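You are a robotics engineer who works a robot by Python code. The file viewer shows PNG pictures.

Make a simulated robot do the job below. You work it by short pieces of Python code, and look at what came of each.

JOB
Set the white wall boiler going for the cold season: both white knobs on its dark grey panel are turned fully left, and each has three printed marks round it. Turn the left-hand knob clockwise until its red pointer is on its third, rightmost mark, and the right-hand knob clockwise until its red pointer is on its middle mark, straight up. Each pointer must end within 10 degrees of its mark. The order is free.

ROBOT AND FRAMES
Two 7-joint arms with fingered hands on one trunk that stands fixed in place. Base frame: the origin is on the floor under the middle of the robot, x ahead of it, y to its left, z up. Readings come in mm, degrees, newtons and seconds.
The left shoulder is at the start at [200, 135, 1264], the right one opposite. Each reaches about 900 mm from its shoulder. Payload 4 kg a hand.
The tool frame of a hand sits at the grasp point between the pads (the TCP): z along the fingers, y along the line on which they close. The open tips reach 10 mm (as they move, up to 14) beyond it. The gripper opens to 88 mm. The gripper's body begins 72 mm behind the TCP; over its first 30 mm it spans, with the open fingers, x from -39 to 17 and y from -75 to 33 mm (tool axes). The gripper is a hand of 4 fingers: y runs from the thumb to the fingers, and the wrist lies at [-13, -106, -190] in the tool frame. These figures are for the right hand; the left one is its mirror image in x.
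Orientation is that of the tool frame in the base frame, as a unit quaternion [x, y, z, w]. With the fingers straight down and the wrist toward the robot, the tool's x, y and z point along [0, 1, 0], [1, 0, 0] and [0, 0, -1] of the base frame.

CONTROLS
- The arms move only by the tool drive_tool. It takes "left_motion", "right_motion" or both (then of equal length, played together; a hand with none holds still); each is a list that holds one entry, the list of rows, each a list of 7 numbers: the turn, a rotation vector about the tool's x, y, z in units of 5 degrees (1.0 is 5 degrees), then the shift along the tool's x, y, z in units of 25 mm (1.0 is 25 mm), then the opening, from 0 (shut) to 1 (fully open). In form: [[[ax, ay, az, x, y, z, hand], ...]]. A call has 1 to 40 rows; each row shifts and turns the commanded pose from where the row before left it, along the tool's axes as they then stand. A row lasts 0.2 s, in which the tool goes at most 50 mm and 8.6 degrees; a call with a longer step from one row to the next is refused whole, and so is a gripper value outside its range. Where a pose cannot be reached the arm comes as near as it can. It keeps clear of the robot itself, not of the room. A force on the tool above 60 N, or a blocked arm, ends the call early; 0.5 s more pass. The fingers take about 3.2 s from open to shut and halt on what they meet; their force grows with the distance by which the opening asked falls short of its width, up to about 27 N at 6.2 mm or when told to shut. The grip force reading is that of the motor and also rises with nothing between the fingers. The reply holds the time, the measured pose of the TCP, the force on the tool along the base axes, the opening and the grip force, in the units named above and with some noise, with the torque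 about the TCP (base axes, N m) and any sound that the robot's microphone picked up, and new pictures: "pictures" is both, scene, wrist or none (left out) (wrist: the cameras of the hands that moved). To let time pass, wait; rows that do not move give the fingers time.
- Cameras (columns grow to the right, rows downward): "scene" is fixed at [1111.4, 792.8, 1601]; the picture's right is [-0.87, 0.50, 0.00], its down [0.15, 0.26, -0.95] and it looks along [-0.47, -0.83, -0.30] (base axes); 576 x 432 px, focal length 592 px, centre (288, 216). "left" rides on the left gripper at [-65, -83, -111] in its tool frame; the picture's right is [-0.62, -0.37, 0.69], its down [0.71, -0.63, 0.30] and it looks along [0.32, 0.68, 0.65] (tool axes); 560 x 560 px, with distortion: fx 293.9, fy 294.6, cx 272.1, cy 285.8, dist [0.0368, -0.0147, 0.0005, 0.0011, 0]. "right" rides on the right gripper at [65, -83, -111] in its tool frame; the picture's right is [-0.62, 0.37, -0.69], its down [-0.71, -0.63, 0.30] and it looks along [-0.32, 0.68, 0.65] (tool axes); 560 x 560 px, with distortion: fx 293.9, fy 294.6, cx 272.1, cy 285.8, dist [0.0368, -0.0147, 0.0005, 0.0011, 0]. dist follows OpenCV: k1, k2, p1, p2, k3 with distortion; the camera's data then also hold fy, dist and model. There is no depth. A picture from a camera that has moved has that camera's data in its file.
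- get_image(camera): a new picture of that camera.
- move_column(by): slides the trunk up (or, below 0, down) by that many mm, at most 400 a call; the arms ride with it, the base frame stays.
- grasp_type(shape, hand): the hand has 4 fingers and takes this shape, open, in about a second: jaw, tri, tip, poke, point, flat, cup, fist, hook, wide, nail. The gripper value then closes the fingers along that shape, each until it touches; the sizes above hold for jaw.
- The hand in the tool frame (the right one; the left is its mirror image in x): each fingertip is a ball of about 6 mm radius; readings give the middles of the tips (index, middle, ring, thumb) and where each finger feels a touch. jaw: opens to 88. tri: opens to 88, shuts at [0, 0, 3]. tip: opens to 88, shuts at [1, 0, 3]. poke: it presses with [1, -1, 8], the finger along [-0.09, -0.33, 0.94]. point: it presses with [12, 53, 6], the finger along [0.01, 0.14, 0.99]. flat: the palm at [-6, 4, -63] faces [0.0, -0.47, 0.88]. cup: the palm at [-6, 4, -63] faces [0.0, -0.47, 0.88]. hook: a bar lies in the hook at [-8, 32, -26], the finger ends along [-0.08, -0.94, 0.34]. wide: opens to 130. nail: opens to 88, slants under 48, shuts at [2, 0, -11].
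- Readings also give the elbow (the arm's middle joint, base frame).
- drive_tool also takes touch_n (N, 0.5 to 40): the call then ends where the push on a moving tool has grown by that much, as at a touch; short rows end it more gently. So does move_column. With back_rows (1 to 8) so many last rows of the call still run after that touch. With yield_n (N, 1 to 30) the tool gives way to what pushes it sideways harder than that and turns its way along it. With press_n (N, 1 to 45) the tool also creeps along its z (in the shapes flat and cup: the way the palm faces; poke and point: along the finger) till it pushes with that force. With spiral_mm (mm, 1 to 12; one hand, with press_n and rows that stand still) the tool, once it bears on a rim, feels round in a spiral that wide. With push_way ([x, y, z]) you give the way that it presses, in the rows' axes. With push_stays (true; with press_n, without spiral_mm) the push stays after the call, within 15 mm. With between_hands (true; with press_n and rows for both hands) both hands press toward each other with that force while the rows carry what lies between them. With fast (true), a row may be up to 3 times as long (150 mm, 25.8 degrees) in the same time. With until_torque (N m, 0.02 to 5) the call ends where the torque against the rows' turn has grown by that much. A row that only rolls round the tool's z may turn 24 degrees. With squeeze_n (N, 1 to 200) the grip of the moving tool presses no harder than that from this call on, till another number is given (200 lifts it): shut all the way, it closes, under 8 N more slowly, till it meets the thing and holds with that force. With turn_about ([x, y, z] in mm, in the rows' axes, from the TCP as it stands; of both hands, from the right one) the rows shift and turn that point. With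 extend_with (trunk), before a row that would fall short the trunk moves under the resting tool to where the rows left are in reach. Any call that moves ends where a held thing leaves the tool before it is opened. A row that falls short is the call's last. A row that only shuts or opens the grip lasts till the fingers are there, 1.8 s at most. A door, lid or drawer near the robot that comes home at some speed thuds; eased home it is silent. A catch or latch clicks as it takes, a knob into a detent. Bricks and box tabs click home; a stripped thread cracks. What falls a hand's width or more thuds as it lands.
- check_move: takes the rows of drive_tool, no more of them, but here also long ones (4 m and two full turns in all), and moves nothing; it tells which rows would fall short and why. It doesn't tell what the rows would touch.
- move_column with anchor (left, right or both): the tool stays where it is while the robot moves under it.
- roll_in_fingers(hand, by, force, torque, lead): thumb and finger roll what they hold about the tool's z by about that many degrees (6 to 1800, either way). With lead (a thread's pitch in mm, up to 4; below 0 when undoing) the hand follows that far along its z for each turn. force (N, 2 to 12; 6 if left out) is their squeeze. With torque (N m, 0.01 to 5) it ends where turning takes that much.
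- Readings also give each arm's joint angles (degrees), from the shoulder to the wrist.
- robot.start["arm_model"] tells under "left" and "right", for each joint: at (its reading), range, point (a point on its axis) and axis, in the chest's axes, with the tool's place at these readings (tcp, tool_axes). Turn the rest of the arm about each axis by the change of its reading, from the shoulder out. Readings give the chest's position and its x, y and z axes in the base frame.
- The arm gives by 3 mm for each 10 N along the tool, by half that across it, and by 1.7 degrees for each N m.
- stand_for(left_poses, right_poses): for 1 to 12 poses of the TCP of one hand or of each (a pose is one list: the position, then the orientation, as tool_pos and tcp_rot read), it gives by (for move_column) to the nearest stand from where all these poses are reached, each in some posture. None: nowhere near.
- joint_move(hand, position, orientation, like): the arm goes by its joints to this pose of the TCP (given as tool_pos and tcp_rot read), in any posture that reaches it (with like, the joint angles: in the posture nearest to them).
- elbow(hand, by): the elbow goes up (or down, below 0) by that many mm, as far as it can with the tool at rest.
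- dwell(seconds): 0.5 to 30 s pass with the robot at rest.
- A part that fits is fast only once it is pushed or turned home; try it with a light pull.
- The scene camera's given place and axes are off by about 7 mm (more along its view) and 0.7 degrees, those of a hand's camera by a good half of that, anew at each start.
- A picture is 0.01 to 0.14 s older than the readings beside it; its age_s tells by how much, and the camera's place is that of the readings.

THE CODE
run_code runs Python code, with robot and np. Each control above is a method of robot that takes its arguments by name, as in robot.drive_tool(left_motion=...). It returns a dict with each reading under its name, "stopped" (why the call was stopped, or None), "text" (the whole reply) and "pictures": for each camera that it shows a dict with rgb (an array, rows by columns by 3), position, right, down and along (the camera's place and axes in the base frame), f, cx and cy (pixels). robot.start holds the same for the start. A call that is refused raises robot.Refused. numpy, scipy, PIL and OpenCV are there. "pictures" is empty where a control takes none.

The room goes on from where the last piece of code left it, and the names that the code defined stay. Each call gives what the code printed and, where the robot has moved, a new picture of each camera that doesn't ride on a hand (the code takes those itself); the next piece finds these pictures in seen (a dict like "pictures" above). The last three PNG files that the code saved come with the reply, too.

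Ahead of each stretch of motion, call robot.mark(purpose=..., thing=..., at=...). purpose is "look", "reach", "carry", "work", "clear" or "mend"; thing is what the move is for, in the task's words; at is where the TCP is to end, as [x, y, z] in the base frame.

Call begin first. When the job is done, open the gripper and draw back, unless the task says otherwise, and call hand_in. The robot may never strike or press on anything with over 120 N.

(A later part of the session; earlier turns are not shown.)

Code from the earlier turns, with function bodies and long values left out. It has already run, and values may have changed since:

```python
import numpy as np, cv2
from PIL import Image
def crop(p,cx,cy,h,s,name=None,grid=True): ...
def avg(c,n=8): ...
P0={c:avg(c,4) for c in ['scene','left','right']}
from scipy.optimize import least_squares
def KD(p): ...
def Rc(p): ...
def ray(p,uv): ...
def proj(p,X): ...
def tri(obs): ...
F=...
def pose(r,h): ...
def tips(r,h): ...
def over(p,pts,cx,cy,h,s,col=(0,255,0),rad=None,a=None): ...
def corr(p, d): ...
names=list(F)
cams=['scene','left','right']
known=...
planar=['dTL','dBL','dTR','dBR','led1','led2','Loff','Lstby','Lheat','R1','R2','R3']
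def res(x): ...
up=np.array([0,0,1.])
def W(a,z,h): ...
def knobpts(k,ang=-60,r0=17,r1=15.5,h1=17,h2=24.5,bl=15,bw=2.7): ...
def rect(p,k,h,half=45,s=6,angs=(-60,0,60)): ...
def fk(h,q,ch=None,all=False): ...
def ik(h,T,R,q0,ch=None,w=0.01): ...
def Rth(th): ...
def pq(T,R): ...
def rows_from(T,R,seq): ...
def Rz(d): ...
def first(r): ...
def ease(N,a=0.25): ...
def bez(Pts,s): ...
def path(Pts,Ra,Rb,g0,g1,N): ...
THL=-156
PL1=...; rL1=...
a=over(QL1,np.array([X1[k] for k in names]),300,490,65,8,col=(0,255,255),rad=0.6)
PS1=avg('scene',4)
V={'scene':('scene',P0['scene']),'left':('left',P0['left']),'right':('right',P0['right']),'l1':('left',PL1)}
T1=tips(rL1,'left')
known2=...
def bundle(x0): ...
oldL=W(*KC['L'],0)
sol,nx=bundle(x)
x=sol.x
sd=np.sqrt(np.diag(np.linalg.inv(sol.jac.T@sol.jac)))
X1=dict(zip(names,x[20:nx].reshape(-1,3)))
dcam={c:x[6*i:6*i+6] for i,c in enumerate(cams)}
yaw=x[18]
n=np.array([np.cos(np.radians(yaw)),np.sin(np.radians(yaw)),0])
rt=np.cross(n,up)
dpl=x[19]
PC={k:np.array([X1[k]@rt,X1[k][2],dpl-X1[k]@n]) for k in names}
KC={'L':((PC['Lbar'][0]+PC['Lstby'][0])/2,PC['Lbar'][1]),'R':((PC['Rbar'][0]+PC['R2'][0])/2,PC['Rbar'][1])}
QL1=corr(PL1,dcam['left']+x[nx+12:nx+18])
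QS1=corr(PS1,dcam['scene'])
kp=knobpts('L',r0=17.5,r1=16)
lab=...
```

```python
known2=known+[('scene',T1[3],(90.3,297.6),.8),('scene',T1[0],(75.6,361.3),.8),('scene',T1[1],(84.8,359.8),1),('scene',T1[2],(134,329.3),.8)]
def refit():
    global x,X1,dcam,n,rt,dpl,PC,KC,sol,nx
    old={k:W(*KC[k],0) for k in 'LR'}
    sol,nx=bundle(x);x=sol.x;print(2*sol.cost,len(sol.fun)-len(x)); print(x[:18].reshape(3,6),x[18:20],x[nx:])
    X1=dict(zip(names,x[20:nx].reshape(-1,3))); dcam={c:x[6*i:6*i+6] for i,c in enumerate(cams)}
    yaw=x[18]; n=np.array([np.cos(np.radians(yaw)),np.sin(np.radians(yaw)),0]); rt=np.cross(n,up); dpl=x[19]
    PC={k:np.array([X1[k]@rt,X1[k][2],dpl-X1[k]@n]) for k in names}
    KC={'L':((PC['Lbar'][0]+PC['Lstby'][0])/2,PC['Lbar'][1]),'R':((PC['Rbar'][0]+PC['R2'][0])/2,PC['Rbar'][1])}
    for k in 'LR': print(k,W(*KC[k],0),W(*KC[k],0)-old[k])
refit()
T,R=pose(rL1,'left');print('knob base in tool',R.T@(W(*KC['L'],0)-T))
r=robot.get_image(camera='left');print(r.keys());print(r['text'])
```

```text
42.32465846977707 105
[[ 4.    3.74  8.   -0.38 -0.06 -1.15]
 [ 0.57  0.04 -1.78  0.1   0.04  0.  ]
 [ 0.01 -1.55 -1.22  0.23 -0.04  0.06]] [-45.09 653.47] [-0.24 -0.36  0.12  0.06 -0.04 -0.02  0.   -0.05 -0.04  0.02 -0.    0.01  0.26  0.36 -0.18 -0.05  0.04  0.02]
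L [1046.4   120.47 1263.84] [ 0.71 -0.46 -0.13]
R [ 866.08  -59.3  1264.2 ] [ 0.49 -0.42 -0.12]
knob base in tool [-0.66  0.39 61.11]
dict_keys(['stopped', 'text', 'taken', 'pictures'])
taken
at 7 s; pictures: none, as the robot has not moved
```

```python
def show(r,h='left',k='L'):
    T,R=pose(r,h);y=R[:,1]
    print('t',r['time'],'stopped',r['stopped'])
    print(' rel knob (right,up,out)',np.array([T@rt-KC[k][0],T[2]-KC[k][1],dpl-T@n]),'theta %.1f'%np.degrees(np.arctan2(y@rt,y@up)),'tilt',np.degrees([R[:,2]@rt,R[2,2]]))
    f=np.array(r[h+'_contact_force']);m=np.array(r[h+'_wrist_torque'])
    print(' F(right,up,in)',np.array([f@rt,f[2],f@n]),'M',np.array([m@rt,m[2],m@n]))
    o='right' if h=='left' else 'left'
    print('\n'.join(' '+l for l in r['text'].split('\n') if not l.startswith((o,'chest axes','trunk',h+'_tcp',h+'_contact',h+'_wrist'))))
G=W(*KC['L'],14.5)
seq=path([T,G],R,Rth(THL),.64,.56,11)
r=robot.drive_tool(left_motion=[rows_from(T,R,seq)],touch_n=6,pictures='none');show(r);rL2=r
PL2=avg('left',3);PS2=avg('scene',3);kp=knobpts('L',r0=17.5,r1=16)
Image.fromarray(np.hstack([over(corr(PL2,dcam['left']),kp,295,345,84,4),over(corr(PS2,dcam['scene']),kp,55,322,42,8)])).save('a.png')
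```

```text
t 9.7 stopped None
 rel knob (right,up,out) [-1.2  -1.04 15.23] theta -156.0 tilt [-0.12  0.06]
 F(right,up,in) [-0.57  0.1  -0.28] M [ 0.04  0.02 -0.02]
 time: 9.7
 left_tool_pos: [1036.5, 132.1, 1262.8]
 left_opening: 50.6
 left_grip_force: 0.0
 left_shape: tri
 left_fingertips: [[-7.0, 31.1, 4.1], [6.9, 30.7, 3.0], [21.0, -6.3, -46.3], [-0.1, -30.9, 3.6]]
 left_joint angles: [-0.2, 70.0, -34.1, 30.7, 82.4, 49.4, 84.3]
 left_elbow: [549.2, 156.4, 1358.4]
 left joints allow a turn about the tool's z of: [20.0, 0.0]
 chest position: [201.9, -0.1, 1264.2]
at 10 s; pictures: scene, a.png
```

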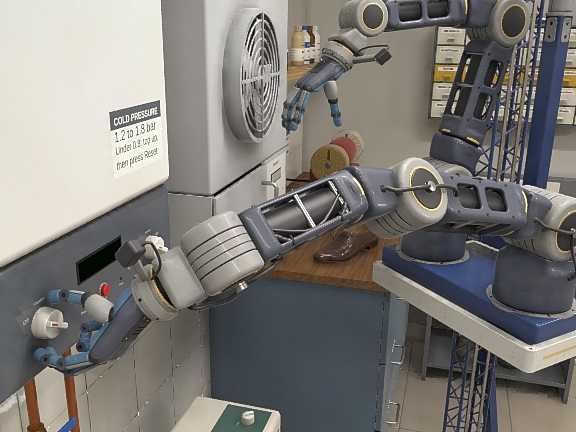

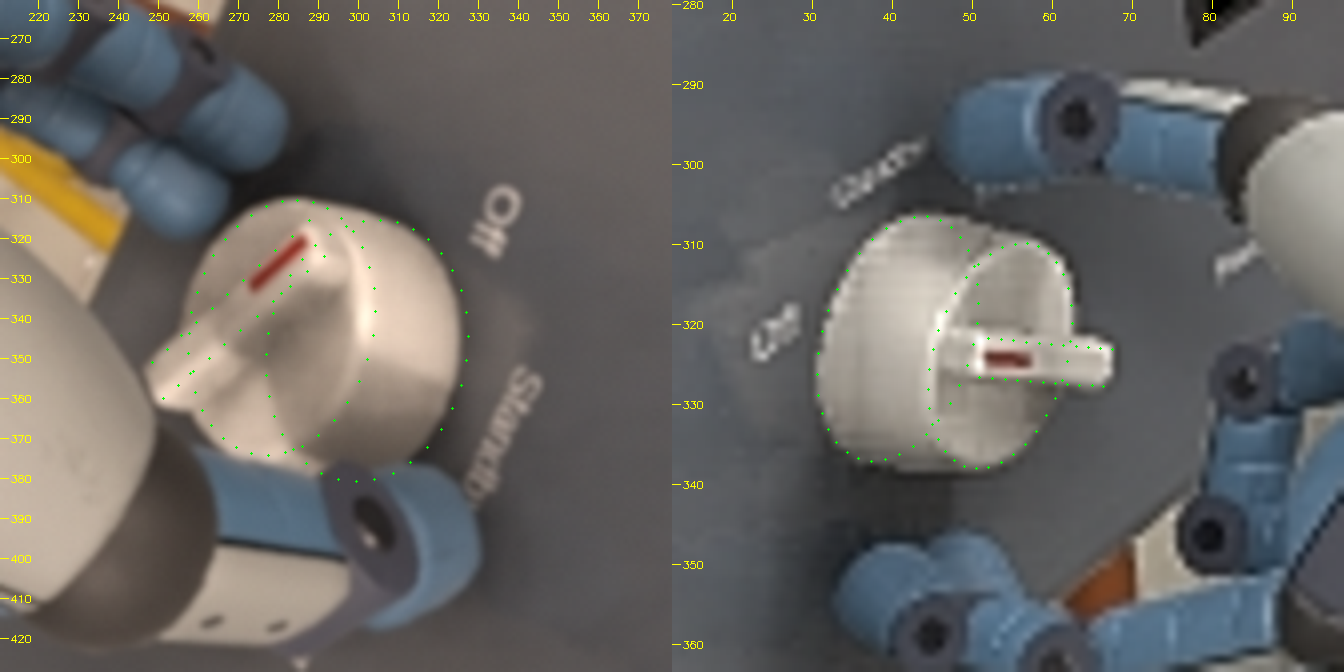

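```python
def turnrows(deg,N,g=0.):
    e=np.r_[0,ease(N,0.2)]*deg
    return [[0,0,float(d/5),0,0,0,g] for d in np.diff(e)]
for deg,N in ((60,12),(120,22),(124,22),(128,22),(120,6)):
    print(deg,N,first(robot.check_move(left_motion=[turnrows(deg,N)])))
```

```text
60 12 every row is in reach
120 22 every row is in reach
124 22 every row is in reach
128 22 every row is in reach
120 6 every row is in reach
at 10 s; pictures: scene
```

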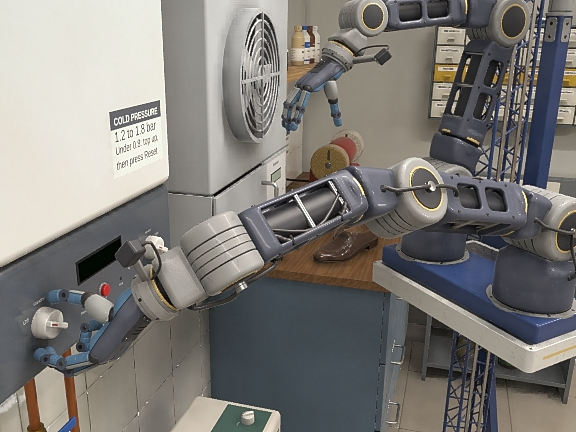

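```python
T,R=pose(rL2,'left')
d=R.T@(rt*1.0+up*0.7+n*0.8)/25
r=robot.drive_tool(left_motion=[[[0,0,0,*map(float,d),.5],[0,0,0,0,0,0,0.]]],squeeze_n=20,pictures='none');show(r);rL3=r
def look(k='L',ang=-60,h='left',name='a.png'):
    pl=corr(avg(h,3),dcam[h]);ps=corr(avg('scene',3),dcam['scene']);kp=knobpts(k,ang,r0=17.5,r1=16)
    c=proj(pl,W(*KC[k],12))[0];c2=proj(ps,W(*KC[k],12))[0]
    top=np.hstack([over(pl,kp,c[0],c[1],90,3),over(ps,kp,c2[0],c2[1],45,6)])
    bot=np.hstack([rect(pl,k,25,half=27,s=10),rect(ps,k,25,half=27,s=10)])
    Image.fromarray(np.vstack([top,bot])).save(name);return pl,ps
def pointer(p,k,h=25):
    s=10;half=20;im=rect(p,k,h,half=half,s=s,angs=()).astype(float)
    red=(im[...,0]-(im[...,1]+im[...,2])/2)/(im.sum(2)/3+20);b=np.median(red);m=red>b+0.5*(red.max()-b)
    nl,lb,st,ce=cv2.connectedComponentsWithStats(m.astype(np.uint8));j=lb[np.unravel_index(red.argmax(),red.shape)]
    yy,xx=np.nonzero(lb==j);Pn=np.stack([(xx+.5)/s-half,half-(yy+.5)/s],1);c=Pn.mean(0);w,v=np.linalg.eigh(np.cov(Pn.T));e=v[:,1]*np.sign(v[:,1]@c)
    return dict(axis=round(float(np.degrees(np.arctan2(*e))),1),centroid=round(float(np.degrees(np.arctan2(*c))),1),r=round(float(np.linalg.norm(c)),1),len=round(float(np.sqrt(12*w[1])),1),contrast=round(float(red.max()-b),2))
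pl,ps=look();print(pointer(pl,'L'),pointer(ps,'L'))
```

```text
t 11.6 stopped None
 rel knob (right,up,out) [-0.71  1.66 12.47] theta -155.9 tilt [-0.17 -0.01]
 F(right,up,in) [0.57 1.5  0.28] M [ 0.01 -0.02  0.01]
 time: 11.6
 left_tool_pos: [1038.1, 129.8, 1265.5]
 left_opening: 25.7
 left_grip_force: 20.3
 left_shape: tri
 left_fingertips: [[-6.9, 18.5, 2.9], [7.0, 19.9, 3.6], [21.6, -6.8, -51.5], [0.2, -19.8, 1.7]]
 left_touch: [[-6.8, 16.2, 2.6], [5.5, 16.3, 4.4], -, [-0.3, -15.2, 2.9]]
 left_joint angles: [-0.4, 69.8, -34.1, 30.8, 82.3, 49.4, 84.5]
 left_elbow: [550.7, 155.3, 1362.1]
 left joints allow a turn about the tool's z of: [20.0, 0.0]
 chest position: [201.8, -0.2, 1264.3]
{'axis': -58.9, 'centroid': -75.6, 'r': 7.5, 'len': 9.2, 'contrast': 0.81} {'axis': -59.2, 'centroid': -58.6, 'r': 10.0, 'len': 8.4, 'contrast': 0.68}
at 12 s; pictures: scene, a.png
```

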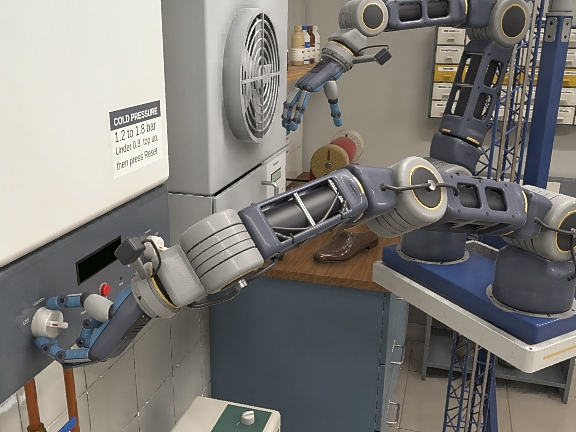

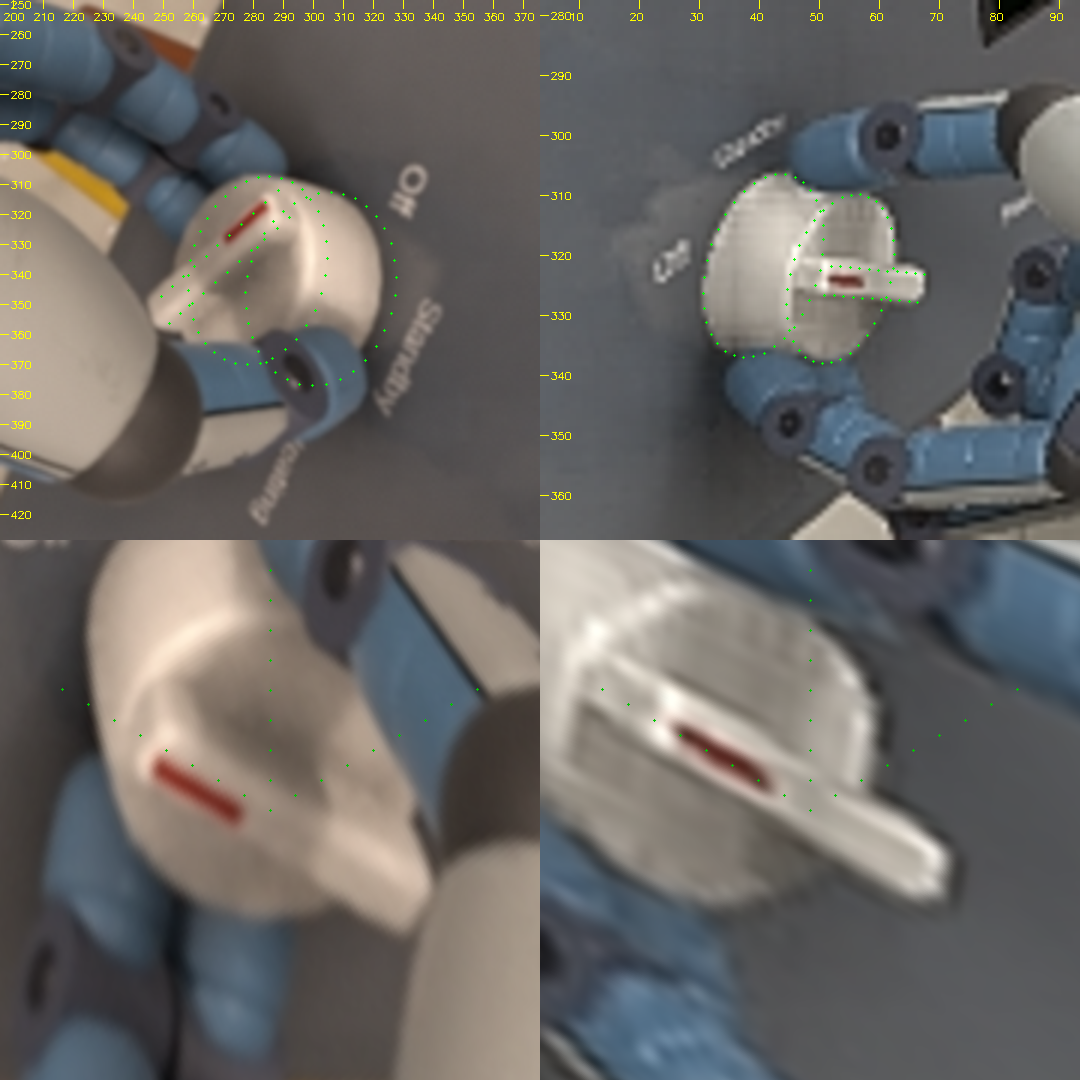

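```python
robot.mark(purpose='work',thing='left-hand knob',at=[float(v) for v in G])
r=robot.drive_tool(left_motion=[turnrows(60,11)],until_torque=0.6,pictures='none');show(r);rL4=r
pl,ps=look(ang=0);print(pointer(pl,'L'),pointer(ps,'L'))
print(first(robot.check_move(left_motion=[turnrows(65,11)])))
```

```text
t 14.1 stopped None
 rel knob (right,up,out) [-0.42  0.16 13.32] theta -95.8 tilt [-0.25  0.27]
 F(right,up,in) [ 3.18  3.5  -1.34] M [ 0.05 -0.07 -0.02]
 time: 14.1
 left_tool_pos: [1037.3, 130.2, 1264.0]
 left_opening: 25.4
 left_grip_force: 19.9
 left_shape: tri
 left_fingertips: [[-6.9, 18.5, 2.9], [7.4, 19.2, 2.6], [21.0, -4.3, -56.3], [-1.4, -20.3, 2.0]]
 left_touch: [[-7.3, 15.7, 3.1], [4.6, 16.0, 3.9], -, [-0.7, -16.9, 2.3]]
 left_joint angles: [-11.3, 67.2, -36.6, 59.3, 159.5, 37.8, -35.4]
 left_elbow: [541.9, 90.4, 1376.7]
 left joints allow a turn about the tool's z of: [0.0, -20.0]
 chest position: [201.7, -0.3, 1263.8]
 heard: click
{'axis': -0.3, 'centroid': -10.4, 'r': 9.6, 'len': 8.9, 'contrast': 0.84} {'axis': -3.3, 'centroid': -0.8, 'r': 10.7, 'len': 8.6, 'contrast': 0.52}
every row is in reach
at 14 s; pictures: scene, a.png
```

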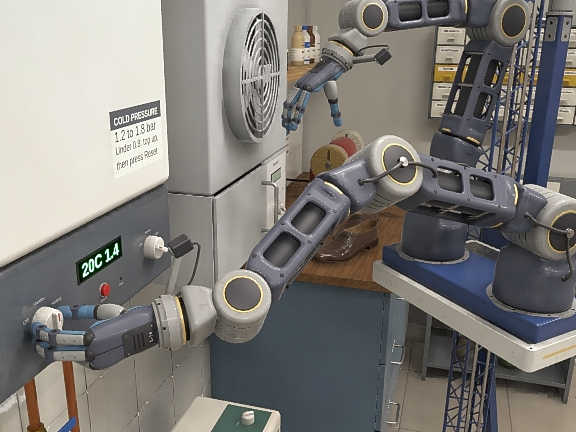

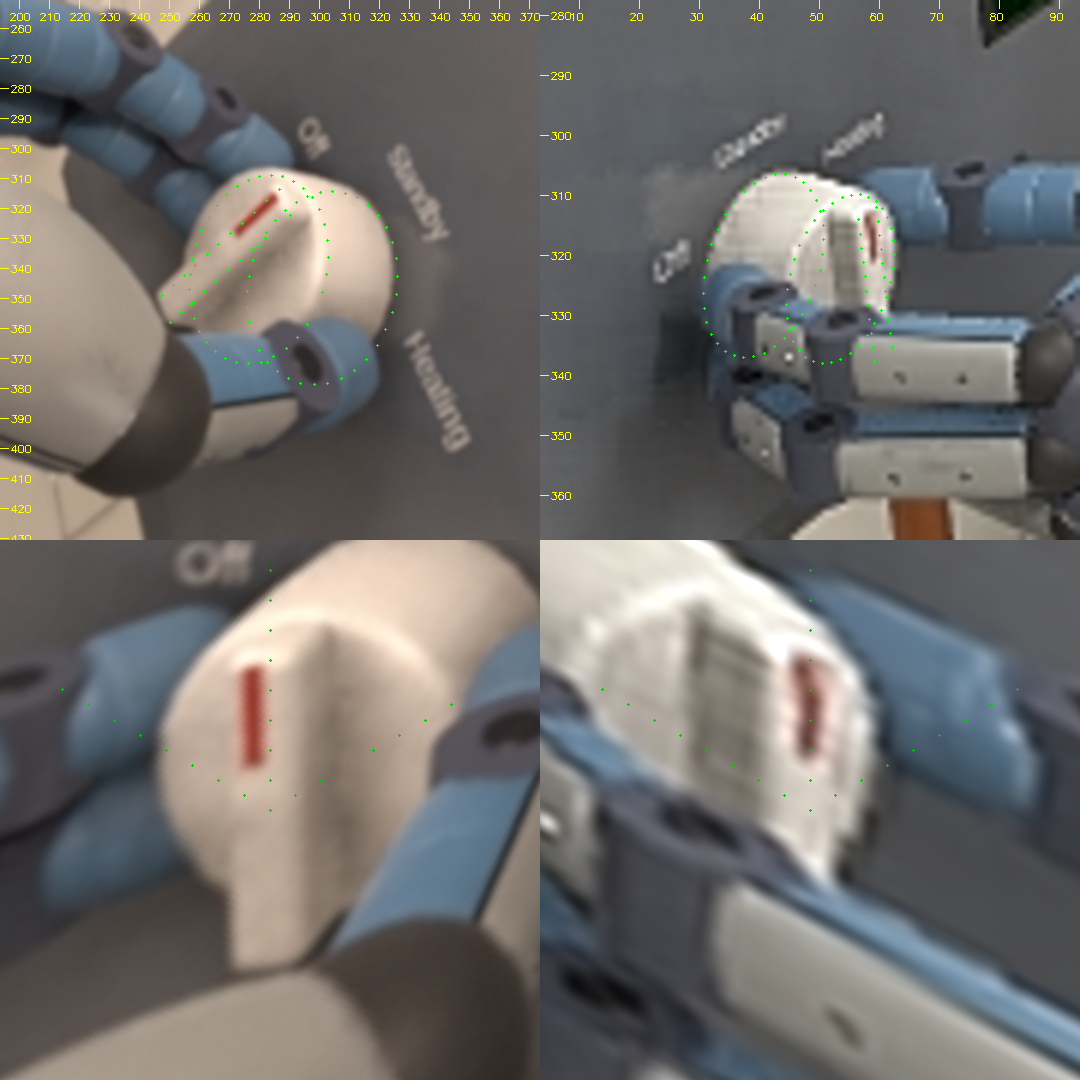

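```python
rows=turnrows(60,14)
c=first(robot.check_move(left_motion=[rows]));print(c)
if c.startswith('every'):
    r=robot.drive_tool(left_motion=[rows],until_torque=0.6,pictures='none');show(r);rL5=r
    pl,ps=look(ang=60);print(pointer(pl,'L'),pointer(ps,'L'))
```

```text
every row is in reach
t 17.1 stopped None
 rel knob (right,up,out) [-0.35  0.26 12.96] theta -35.8 tilt [-0.1   0.34]
 F(right,up,in) [ 5.94  2.2  -1.83] M [-0.   -0.04  0.01]
 time: 17.1
 left_tool_pos: [1037.5, 129.9, 1264.1]
 left_opening: 25.4
 left_grip_force: 19.4
 left_shape: tri
 left_fingertips: [[-6.9, 18.5, 2.9], [7.6, 18.7, 3.2], [20.8, -2.1, -54.8], [-1.4, -20.3, 2.0]]
 left_touch: [[-7.0, 16.6, 3.1], [6.2, 16.0, 4.4], -, [-1.6, -17.2, 1.6]]
 left_joint angles: [9.2, 84.7, 5.9, 28.1, 145.8, 58.3, -108.0]
 left_elbow: [557.8, 189.6, 1261.1]
 left joints allow a turn about the tool's z of: [0.0, -120.0]
 chest position: [201.5, -0.3, 1263.4]
 heard: click
{'axis': 60.1, 'centroid': 54.0, 'r': 9.3, 'len': 9.1, 'contrast': 0.8} {'axis': -62.3, 'centroid': -112.8, 'r': 20.1, 'len': 3.3, 'contrast': 0.1}
at 17 s; pictures: scene, a.png
```

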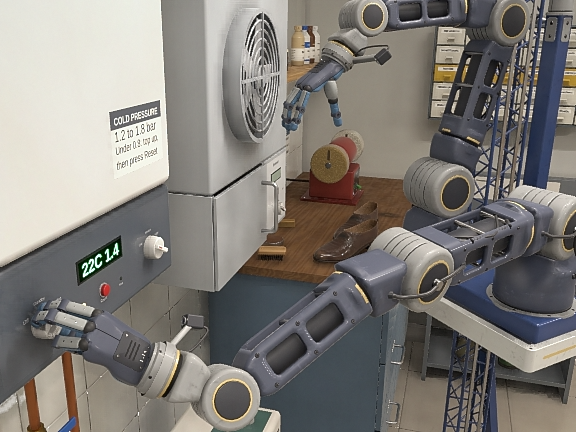

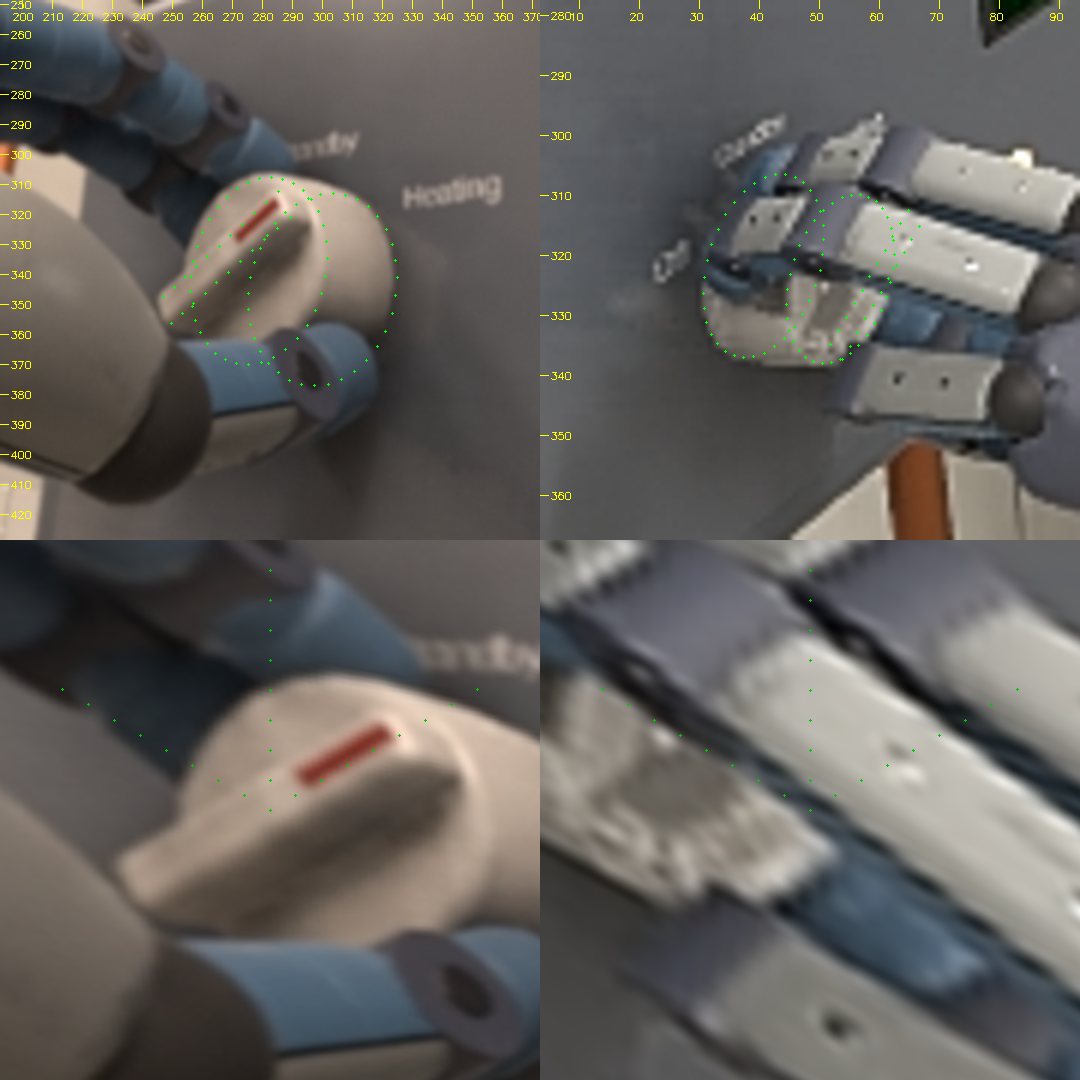

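```python
T,R=pose(rL5,'left')
def plan(ths):
    return path([T,T-n*95,W(*KC['R'],105),W(*KC['R'],55)],R,Rth(ths),.62,.62,16)
for ths in (-100,-90,-80,-70,-60,-50,-40,-36):
    s=plan(ths)+[(W(*KC['R'],h),Rth(ths),.6) for h in (40,27,14)]+[(W(*KC['R'],14),Rth(ths+t),.6) for t in np.linspace(6,66,11)]+[(W(*KC['R'],h),Rth(ths+60),.6) for h in (40,80,120)]
    print(ths,first(robot.check_move(left_motion=[rows_from(T,R,s)])))
for p,_,_ in plan(-60): print(np.array([p@rt-KC['L'][0],p[2],dpl-p@n]))
for th in (-90,-75,-60,-45,-30,-15,0,15,24):
    q,e=ik('left',W(*KC['R'],14),Rth(th),np.array(rL5['left_joint angles']));print(th,q,round(e,1),fk('left',q,all=True)[2][3])
```

```text
-100 left hand would fall short: row 10, 11, 12, 13, 14, 15, 17, 18 (row 10: joint 5 at its end (1 is at the shoulder); short by 3.0 mm and 1.0 degrees; another posture of the arm reaches the last pose; with extend_with the robot looks for a place from which the ro
-90 left hand would fall short: row 12, 13, 14, 16 (row 12: joint 5, 7 at its end (1 is at the shoulder); short by 17.0 mm and 4.0 degrees; another posture of the arm reaches the last pose; with extend_with the robot looks for a place from which the rows are in re
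-80 left hand would fall short: row 14, 17 (row 14: joint 5, 7 at its end (1 is at the shoulder); short by 18.0 mm and 3.0 degrees; another posture of the arm reaches the last pose; with extend_with the robot looks for a place from which the rows are in reach)
-70 every row is in reach
-60 every row is in reach
-50 every row is in reach
-40 left hand would fall short: row 33 (row 33: joint 6, 7 at its end (1 is at the shoulder); short by 16.0 mm and 0.0 degrees; another posture of the arm reaches the last pose; with extend_with the robot looks for a place from which the rows are in reach)
-36 left hand would fall short: row 33 (row 33: joint 6, 7 at its end (1 is at the shoulder); short by 30.0 mm and 0.0 degrees; another posture of the arm reaches the last pose; with extend_with the robot looks for a place from which the rows are in reach)
[  -0.26 1264.1    16.1 ]
[   1.2  1264.1    25.39]
[   7.49 1264.1    39.7 ]
[  22.35 1264.11   55.76]
[  43.78 1264.12   68.75]
[  67.24 1264.13   77.65]
[  91.62 1264.14   83.64]
[ 116.46 1264.15   87.37]
[ 141.5  1264.16   89.15]
[ 166.62 1264.17   89.1 ]
[ 191.64 1264.18   87.06]
[ 216.33 1264.19   82.5 ]
[ 237.03 1264.2    75.23]
[ 249.81 1264.2    66.28]
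[ 254.29 1264.2    58.12]
[ 254.63 1264.2    55.  ]
-90 [  34.04   94.55   85.1   105.01  162.     62.82 -170.  ] 29.4 [ 517.62  306.12 1232.76]
-75 [  32.89   84.37   76.5   105.03  162.     65.91 -170.  ] 8.9 [ 520.91  300.76 1291.31]
-60 [  23.53   66.14   53.45  103.64  162.     75.02 -155.06] 0.0 [ 521.74  243.64 1390.17]
-45 [   8.57   57.39   27.81  100.45  162.     85.19 -144.76] 0.0 [ 519.74  166.51 1431.2 ]
-30 [  -1.91   56.87   10.25   96.51  161.14   93.15 -143.83] 0.0 [ 520.85  118.39 1431.03]
-15 [  -2.72   58.96    5.94   92.05  153.97   97.32 -152.04] 0.0 [ 526.77  116.33 1418.82]
0 [  -3.45   60.57    1.57   87.36  146.94  100.3  -160.26] 0.0 [ 530.95  114.73 1409.4 ]
15 [  -4.03   61.66   -2.64   82.71  139.99  102.15 -168.64] 0.0 [ 533.58  113.86 1403.1 ]
24 [  -9.18   62.71  -12.99   80.07  142.04  105.95 -170.  ] 0.0 [ 533.38   90.15 1397.72]
at 17 s; pictures: scene
```

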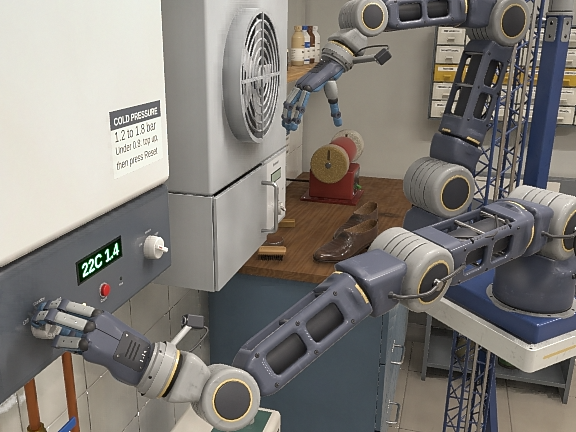

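```python
THR=-52
seq=plan(THR);rows=rows_from(T,R,seq)
s=seq+[(W(*KC['R'],h),Rth(THR),.6) for h in (40,27,14)]+[(W(*KC['R'],14),Rth(THR+t),.6) for t in np.linspace(6,66,11)]
c=first(robot.check_move(left_motion=[rows_from(T,R,s)]));print(c)
if c.startswith('every'):
    robot.mark(purpose='clear',thing='left-hand knob',at=[float(v) for v in T])
    r=robot.drive_tool(left_motion=[[[0,0,0,0,0,0,.62]]],pictures='none');print(r['left_opening'],r['stopped'])
    if r['left_opening']>48:
        robot.mark(purpose='reach',thing='right-hand knob',at=[float(v) for v in W(*KC['R'],14)])
        r=robot.drive_tool(left_motion=[rows],pictures='none');show(r,k='R');rR1=r
        pl,ps=look('R');print(pointer(pl,'R'),pointer(ps,'R'),pointer(ps,'L'))
        PR1=avg('left',6);QR1=corr(PR1,dcam['left'])
        a=over(QR1,knobpts('R',r0=17.5,r1=16),345,350,60,9); a=over(QR1,np.array([X1[k] for k in names]),345,350,60,9,col=(0,0,255),a=a,rad=0.6); Image.fromarray(a).save('b.png')
        Image.fromarray(over(QR1,np.array([X1[k] for k in names]),280,280,280,2)).save('c.png')
```

```text
every row is in reach
55.1 None
t 23.1 stopped None
 rel knob (right,up,out) [ 1.05  0.7  53.87] theta -52.1 tilt [-0.01 -0.11]
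 F(right,up,in) [-0.5   0.5   0.07] M [ 0.02 -0.02  0.01]
 time: 23.1
 left_tool_pos: [827.3, -21.9, 1264.9]
 left_opening: 54.5
 left_grip_force: 0.0
 left_shape: tri
 left_fingertips: [[-8.0, 32.9, 4.2], [8.3, 32.6, 2.6], [21.4, -5.8, -47.2], [0.0, -33.6, 1.7]]
 left_joint angles: [13.0, 53.3, 29.5, 110.3, 164.1, 87.1, -140.4]
 left_elbow: [501.8, 188.4, 1453.6]
 left joints allow a turn about the tool's z of: [80.0, -10.0]
 chest position: [201.8, -0.2, 1263.5]
{'axis': -60.6, 'centroid': -63.0, 'r': 10.6, 'len': 9.4, 'contrast': 0.67} {'axis': -62.3, 'centroid': -59.0, 'r': 10.4, 'len': 7.9, 'contrast': 0.44} {'axis': 65.0, 'centroid': 62.1, 'r': 11.7, 'len': 9.3, 'contrast': 0.44}
at 23 s; pictures: scene, a.png, b.png, c.png
```

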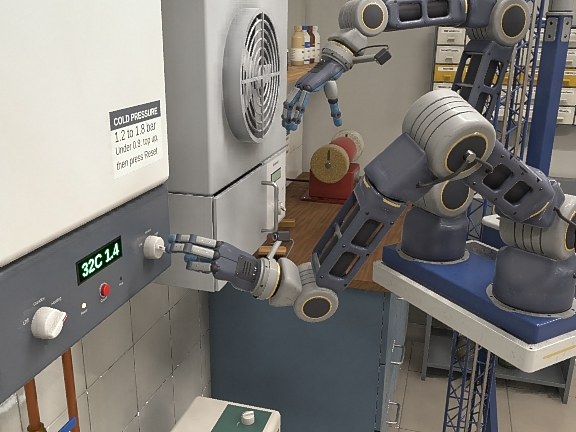

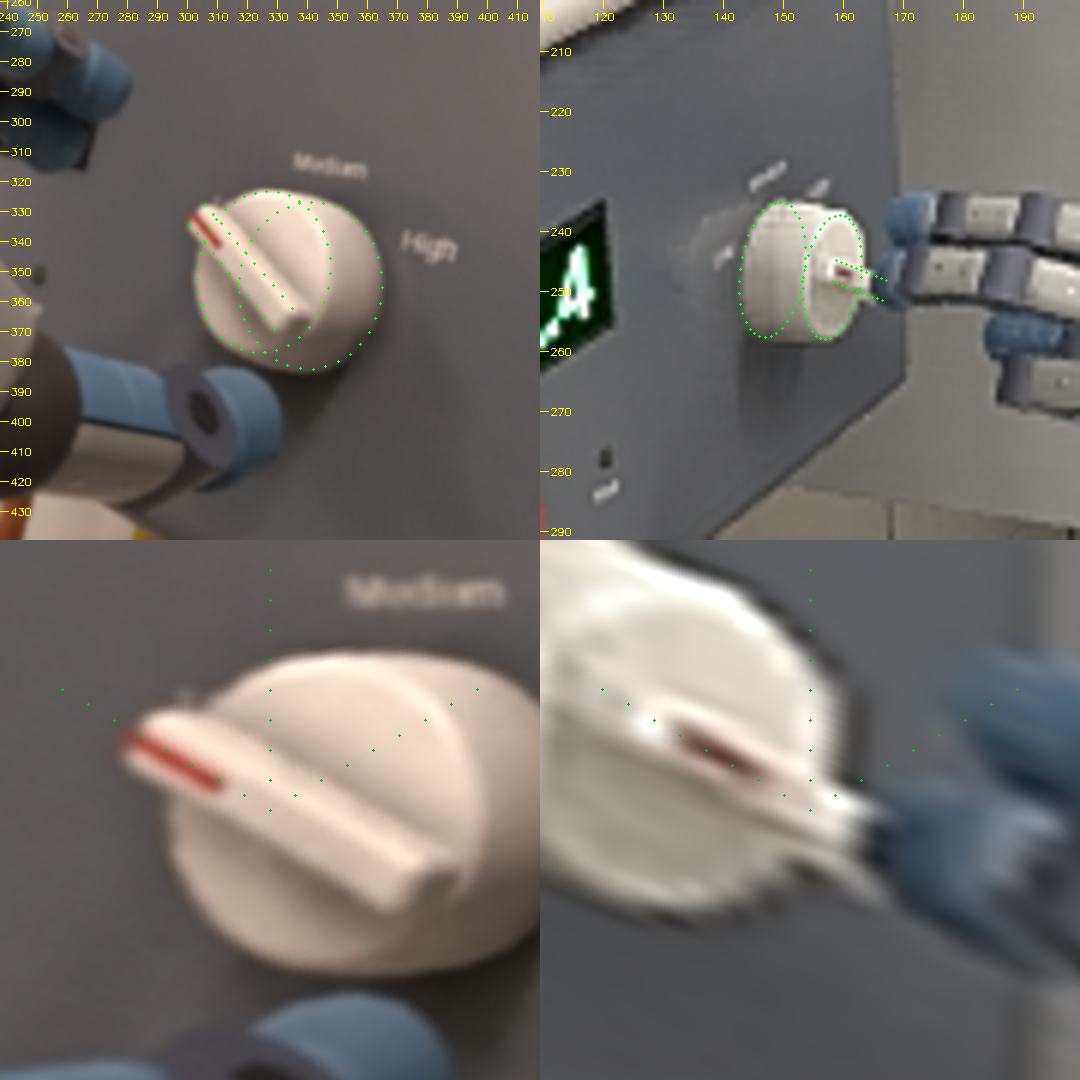

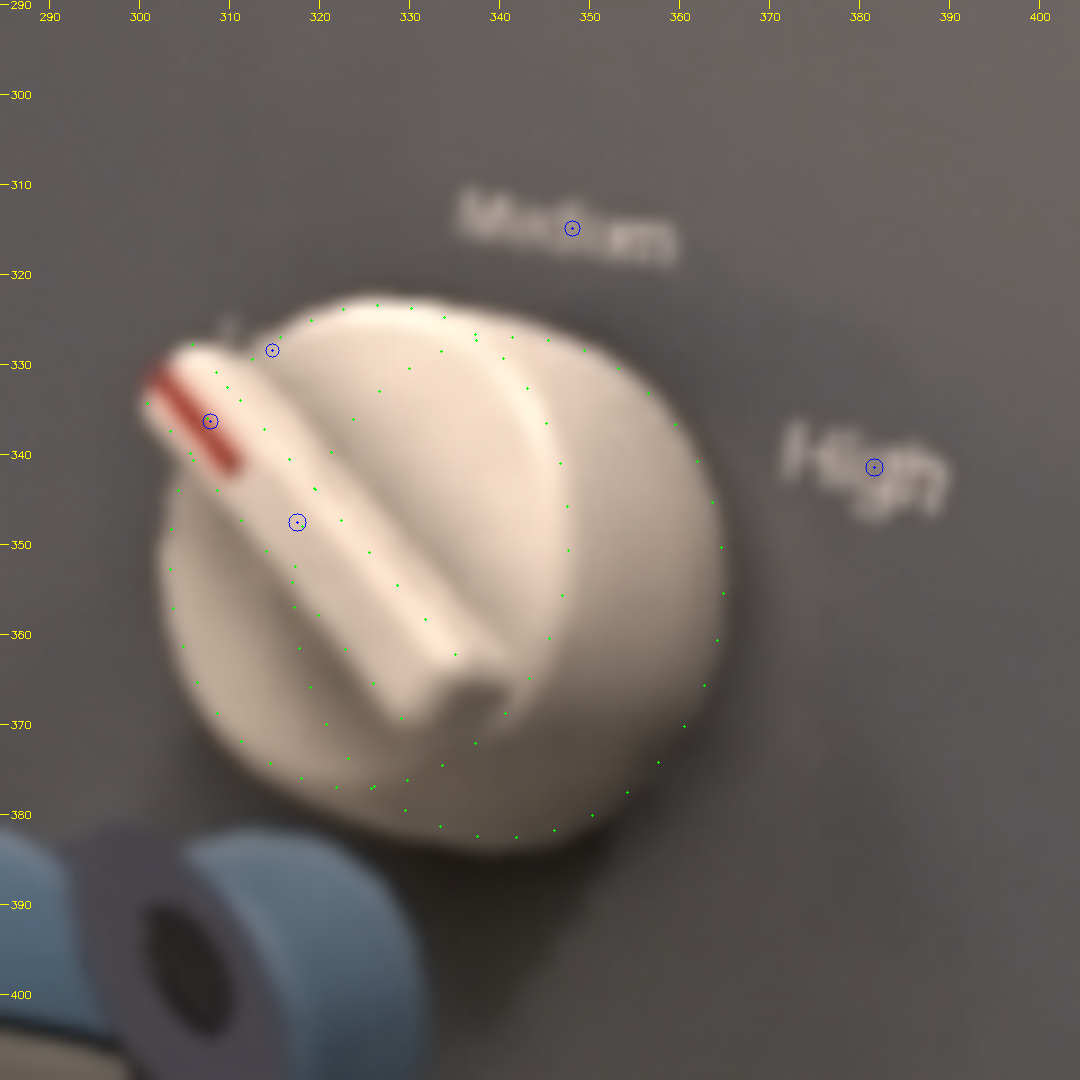

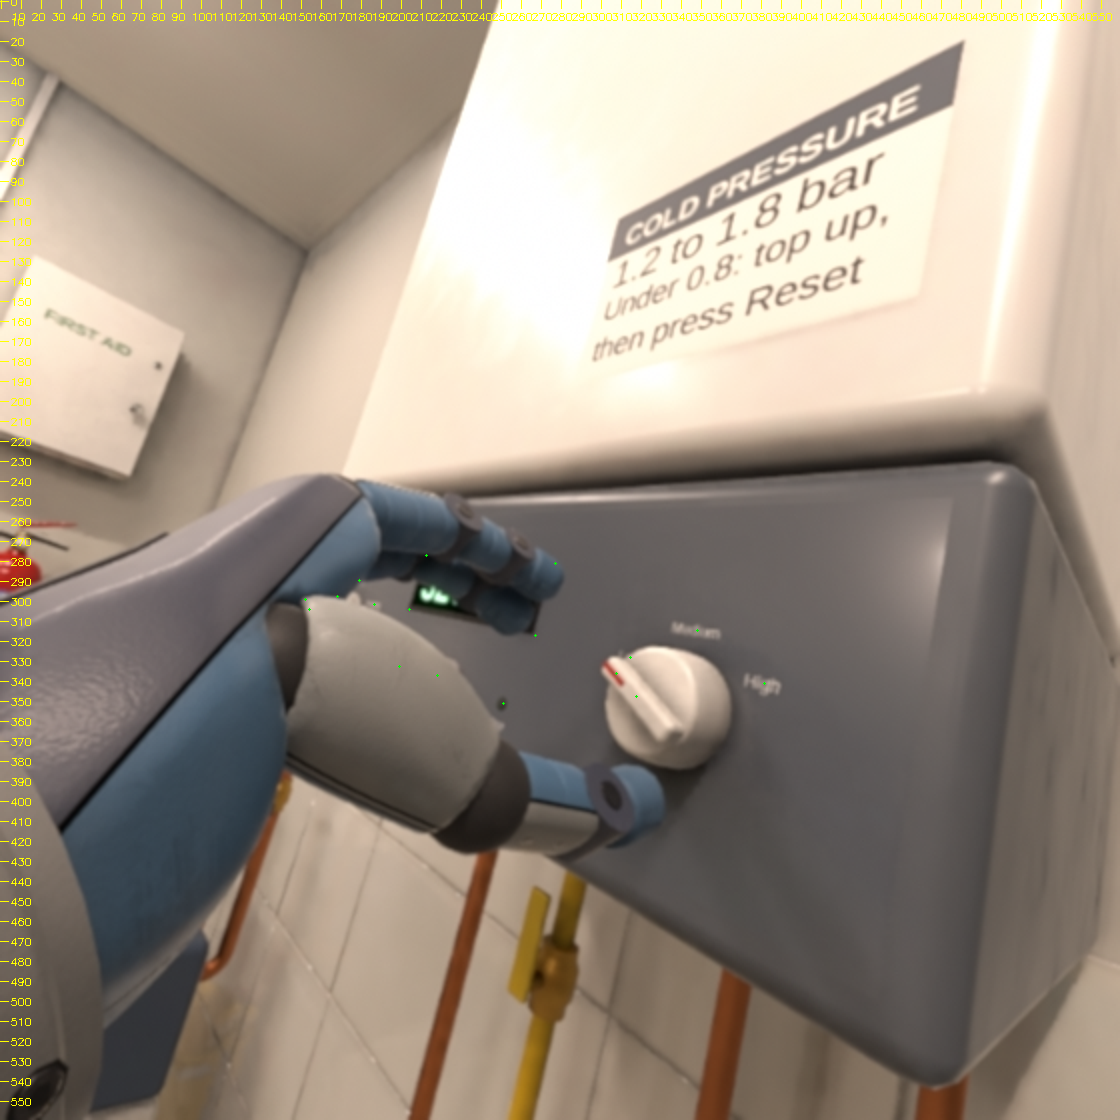

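```python
T,R=pose(rR1,'left');Tc=PR1['position']-R@np.array([-65,-83,-111.]);print(T,Tc)
T=(T+Tc)/2
GR=W(*KC['R'],14)
seq=path([T,GR],R,Rth(THR),.62,.54,9)
r=robot.drive_tool(left_motion=[rows_from(T,R,seq)],touch_n=6,pictures='none');show(r,k='R')
T2,_=pose(r,'left')
if r['stopped'] is None and np.linalg.norm(T2-GR)<3:
    r=robot.drive_tool(left_motion=[[[0,0,0,0,0,0,0.]]],squeeze_n=20,pictures='none');show(r,k='R')
rR2=r
pl,ps=look('R');print(pointer(pl,'R'))
print(first(robot.check_move(left_motion=[turnrows(62,12)])))
```

```text
[ 827.3  -21.9 1264.9] [ 825.43  -21.15 1262.65]
t 25.6 stopped None
 rel knob (right,up,out) [-1.48 -0.1  15.48] theta -52.0 tilt [-0.23 -0.18]
 F(right,up,in) [ 1.06 -0.1   0.07] M [-0.02  0.01 -0.01]
 time: 25.6
 left_tool_pos: [856.2, -47.3, 1264.1]
 left_opening: 48.5
 left_grip_force: 0.0
 left_shape: tri
 left_fingertips: [[-7.4, 29.7, 3.8], [8.3, 30.5, 3.3], [21.4, -5.8, -47.2], [-0.8, -29.9, 2.2]]
 left_joint angles: [12.6, 57.7, 34.4, 102.9, 164.0, 82.2, -144.6]
 left_elbow: [516.7, 184.7, 1432.9]
 left joints allow a turn about the tool's z of: [90.0, -10.0]
 chest position: [201.8, -0.2, 1264.0]
t 27.3 stopped None
 rel knob (right,up,out) [-1.76 -0.   15.48] theta -52.1 tilt [-0.21 -0.12]
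 F(right,up,in) [-0.64  0.8   0.07] M [ 0.01  0.   -0.02]
 time: 27.3
 left_tool_pos: [856.4, -47.1, 1264.2]
 left_mean force: [0.34, 0.37, 0.27]
 left_opening: 26.0
 left_grip_force: 14.5
 left_shape: tri
 left_fingertips: [[-8.0, 17.8, 2.8], [8.2, 16.7, 3.6], [21.0, -5.5, -49.4], [0.9, -20.5, 2.7]]
 left_touch: [[-7.3, 15.5, 4.0], [6.3, 14.3, 4.2], -, [-0.1, -17.1, 2.6]]
 left_joint angles: [12.6, 57.6, 34.3, 102.9, 164.0, 82.2, -144.6]
 left_elbow: [516.7, 184.7, 1432.9]
 left joints allow a turn about the tool's z of: [90.0, -10.0]
 chest position: [201.8, -0.2, 1264.0]
{'axis': -60.8, 'centroid': -62.6, 'r': 11.6, 'len': 10.0, 'contrast': 0.8}
every row is in reach
at 27 s; pictures: scene, a.png
```

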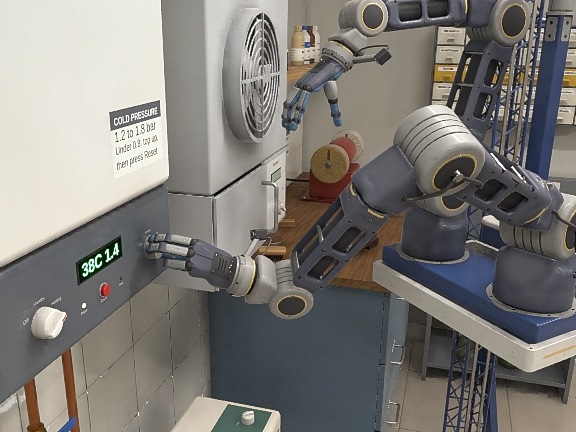

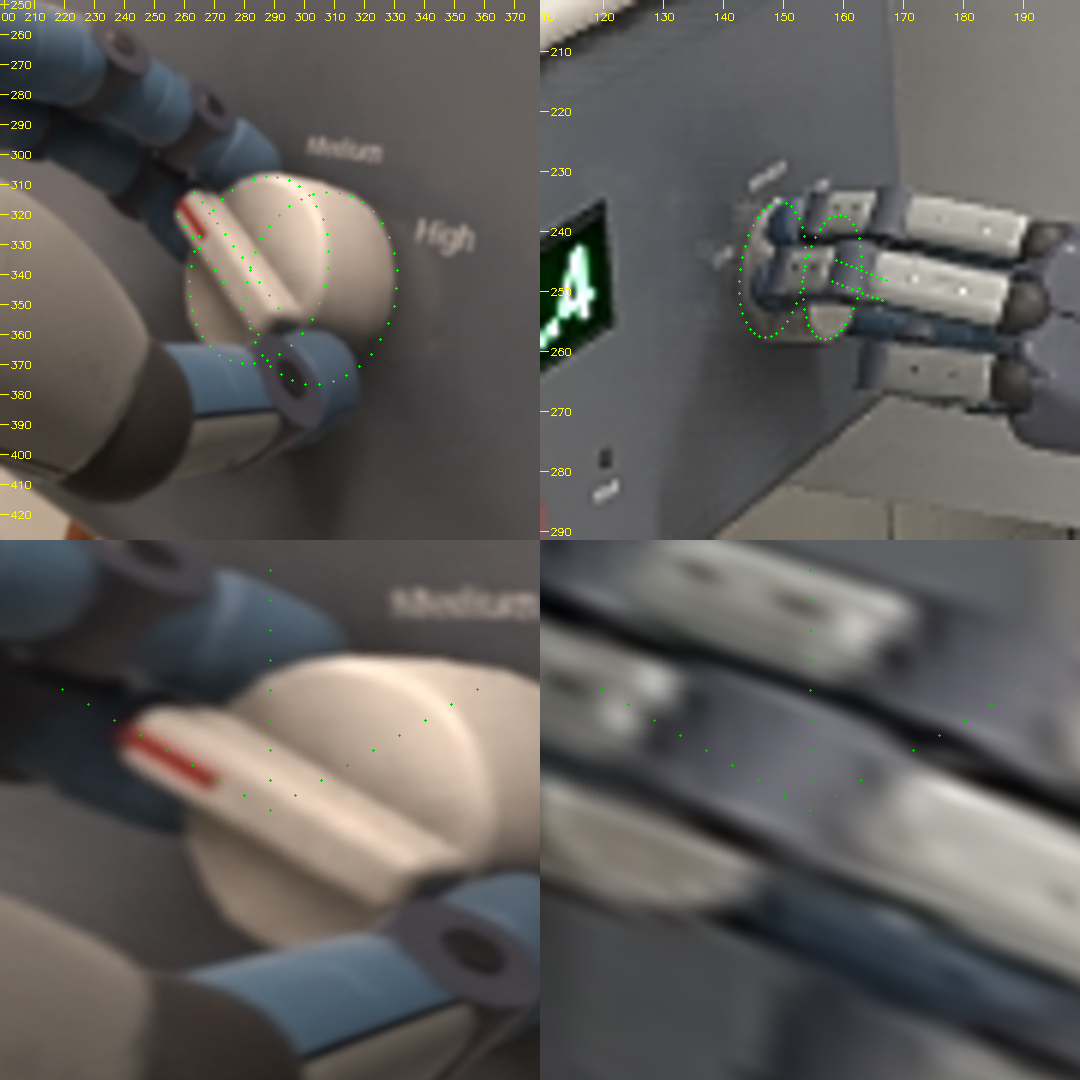

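```python
T,R=pose(rR2,'left');off=R.T@(W(*KC['R'],14)-T);print(off)
robot.mark(purpose='work',thing='right-hand knob',at=[float(v) for v in GR])
r=robot.drive_tool(left_motion=[turnrows(60.5,13)],turn_about=[-0.3,-1.3,0],until_torque=0.6,pictures='none');show(r,k='R');rR3=r
pl,ps=look('R',ang=0);print(pointer(pl,'R'),pointer(ps,'R'))
```

```text
[-1.09 -1.39  1.47]
t 30.2 stopped None
 rel knob (right,up,out) [-0.98  1.1  16.25] theta 8.5 tilt [-0.21  0.02]
 F(right,up,in) [-2.68  1.3  -3.54] M [ 0.04 -0.04 -0.04]
 time: 30.2
 left_tool_pos: [855.3, -47.1, 1265.3]
 left_opening: 22.8
 left_grip_force: 20.4
 left_shape: tri
 left_fingertips: [[-8.0, 17.8, 2.8], [8.2, 16.7, 3.6], [20.9, -3.9, -55.8], [0.5, -20.7, 2.3]]
 left_touch: [[-7.3, 15.0, 4.4], [5.8, 15.1, 5.2], -, [0.2, -17.8, 2.4]]
 left_joint angles: [3.9, 61.3, 10.7, 85.6, 134.7, 97.0, -170.9]
 left_elbow: [535.4, 153.6, 1409.7]
 left joints allow a turn about the tool's z of: [30.0, -70.0]
 chest position: [201.7, -0.0, 1264.1]
 heard: click
{'axis': 0.8, 'centroid': 3.7, 'r': 11.1, 'len': 9.7, 'contrast': 0.56} {'axis': -15.9, 'centroid': 8.7, 'r': 11.1, 'len': 7.2, 'contrast': 0.3}
at 30 s; pictures: scene, a.png
```

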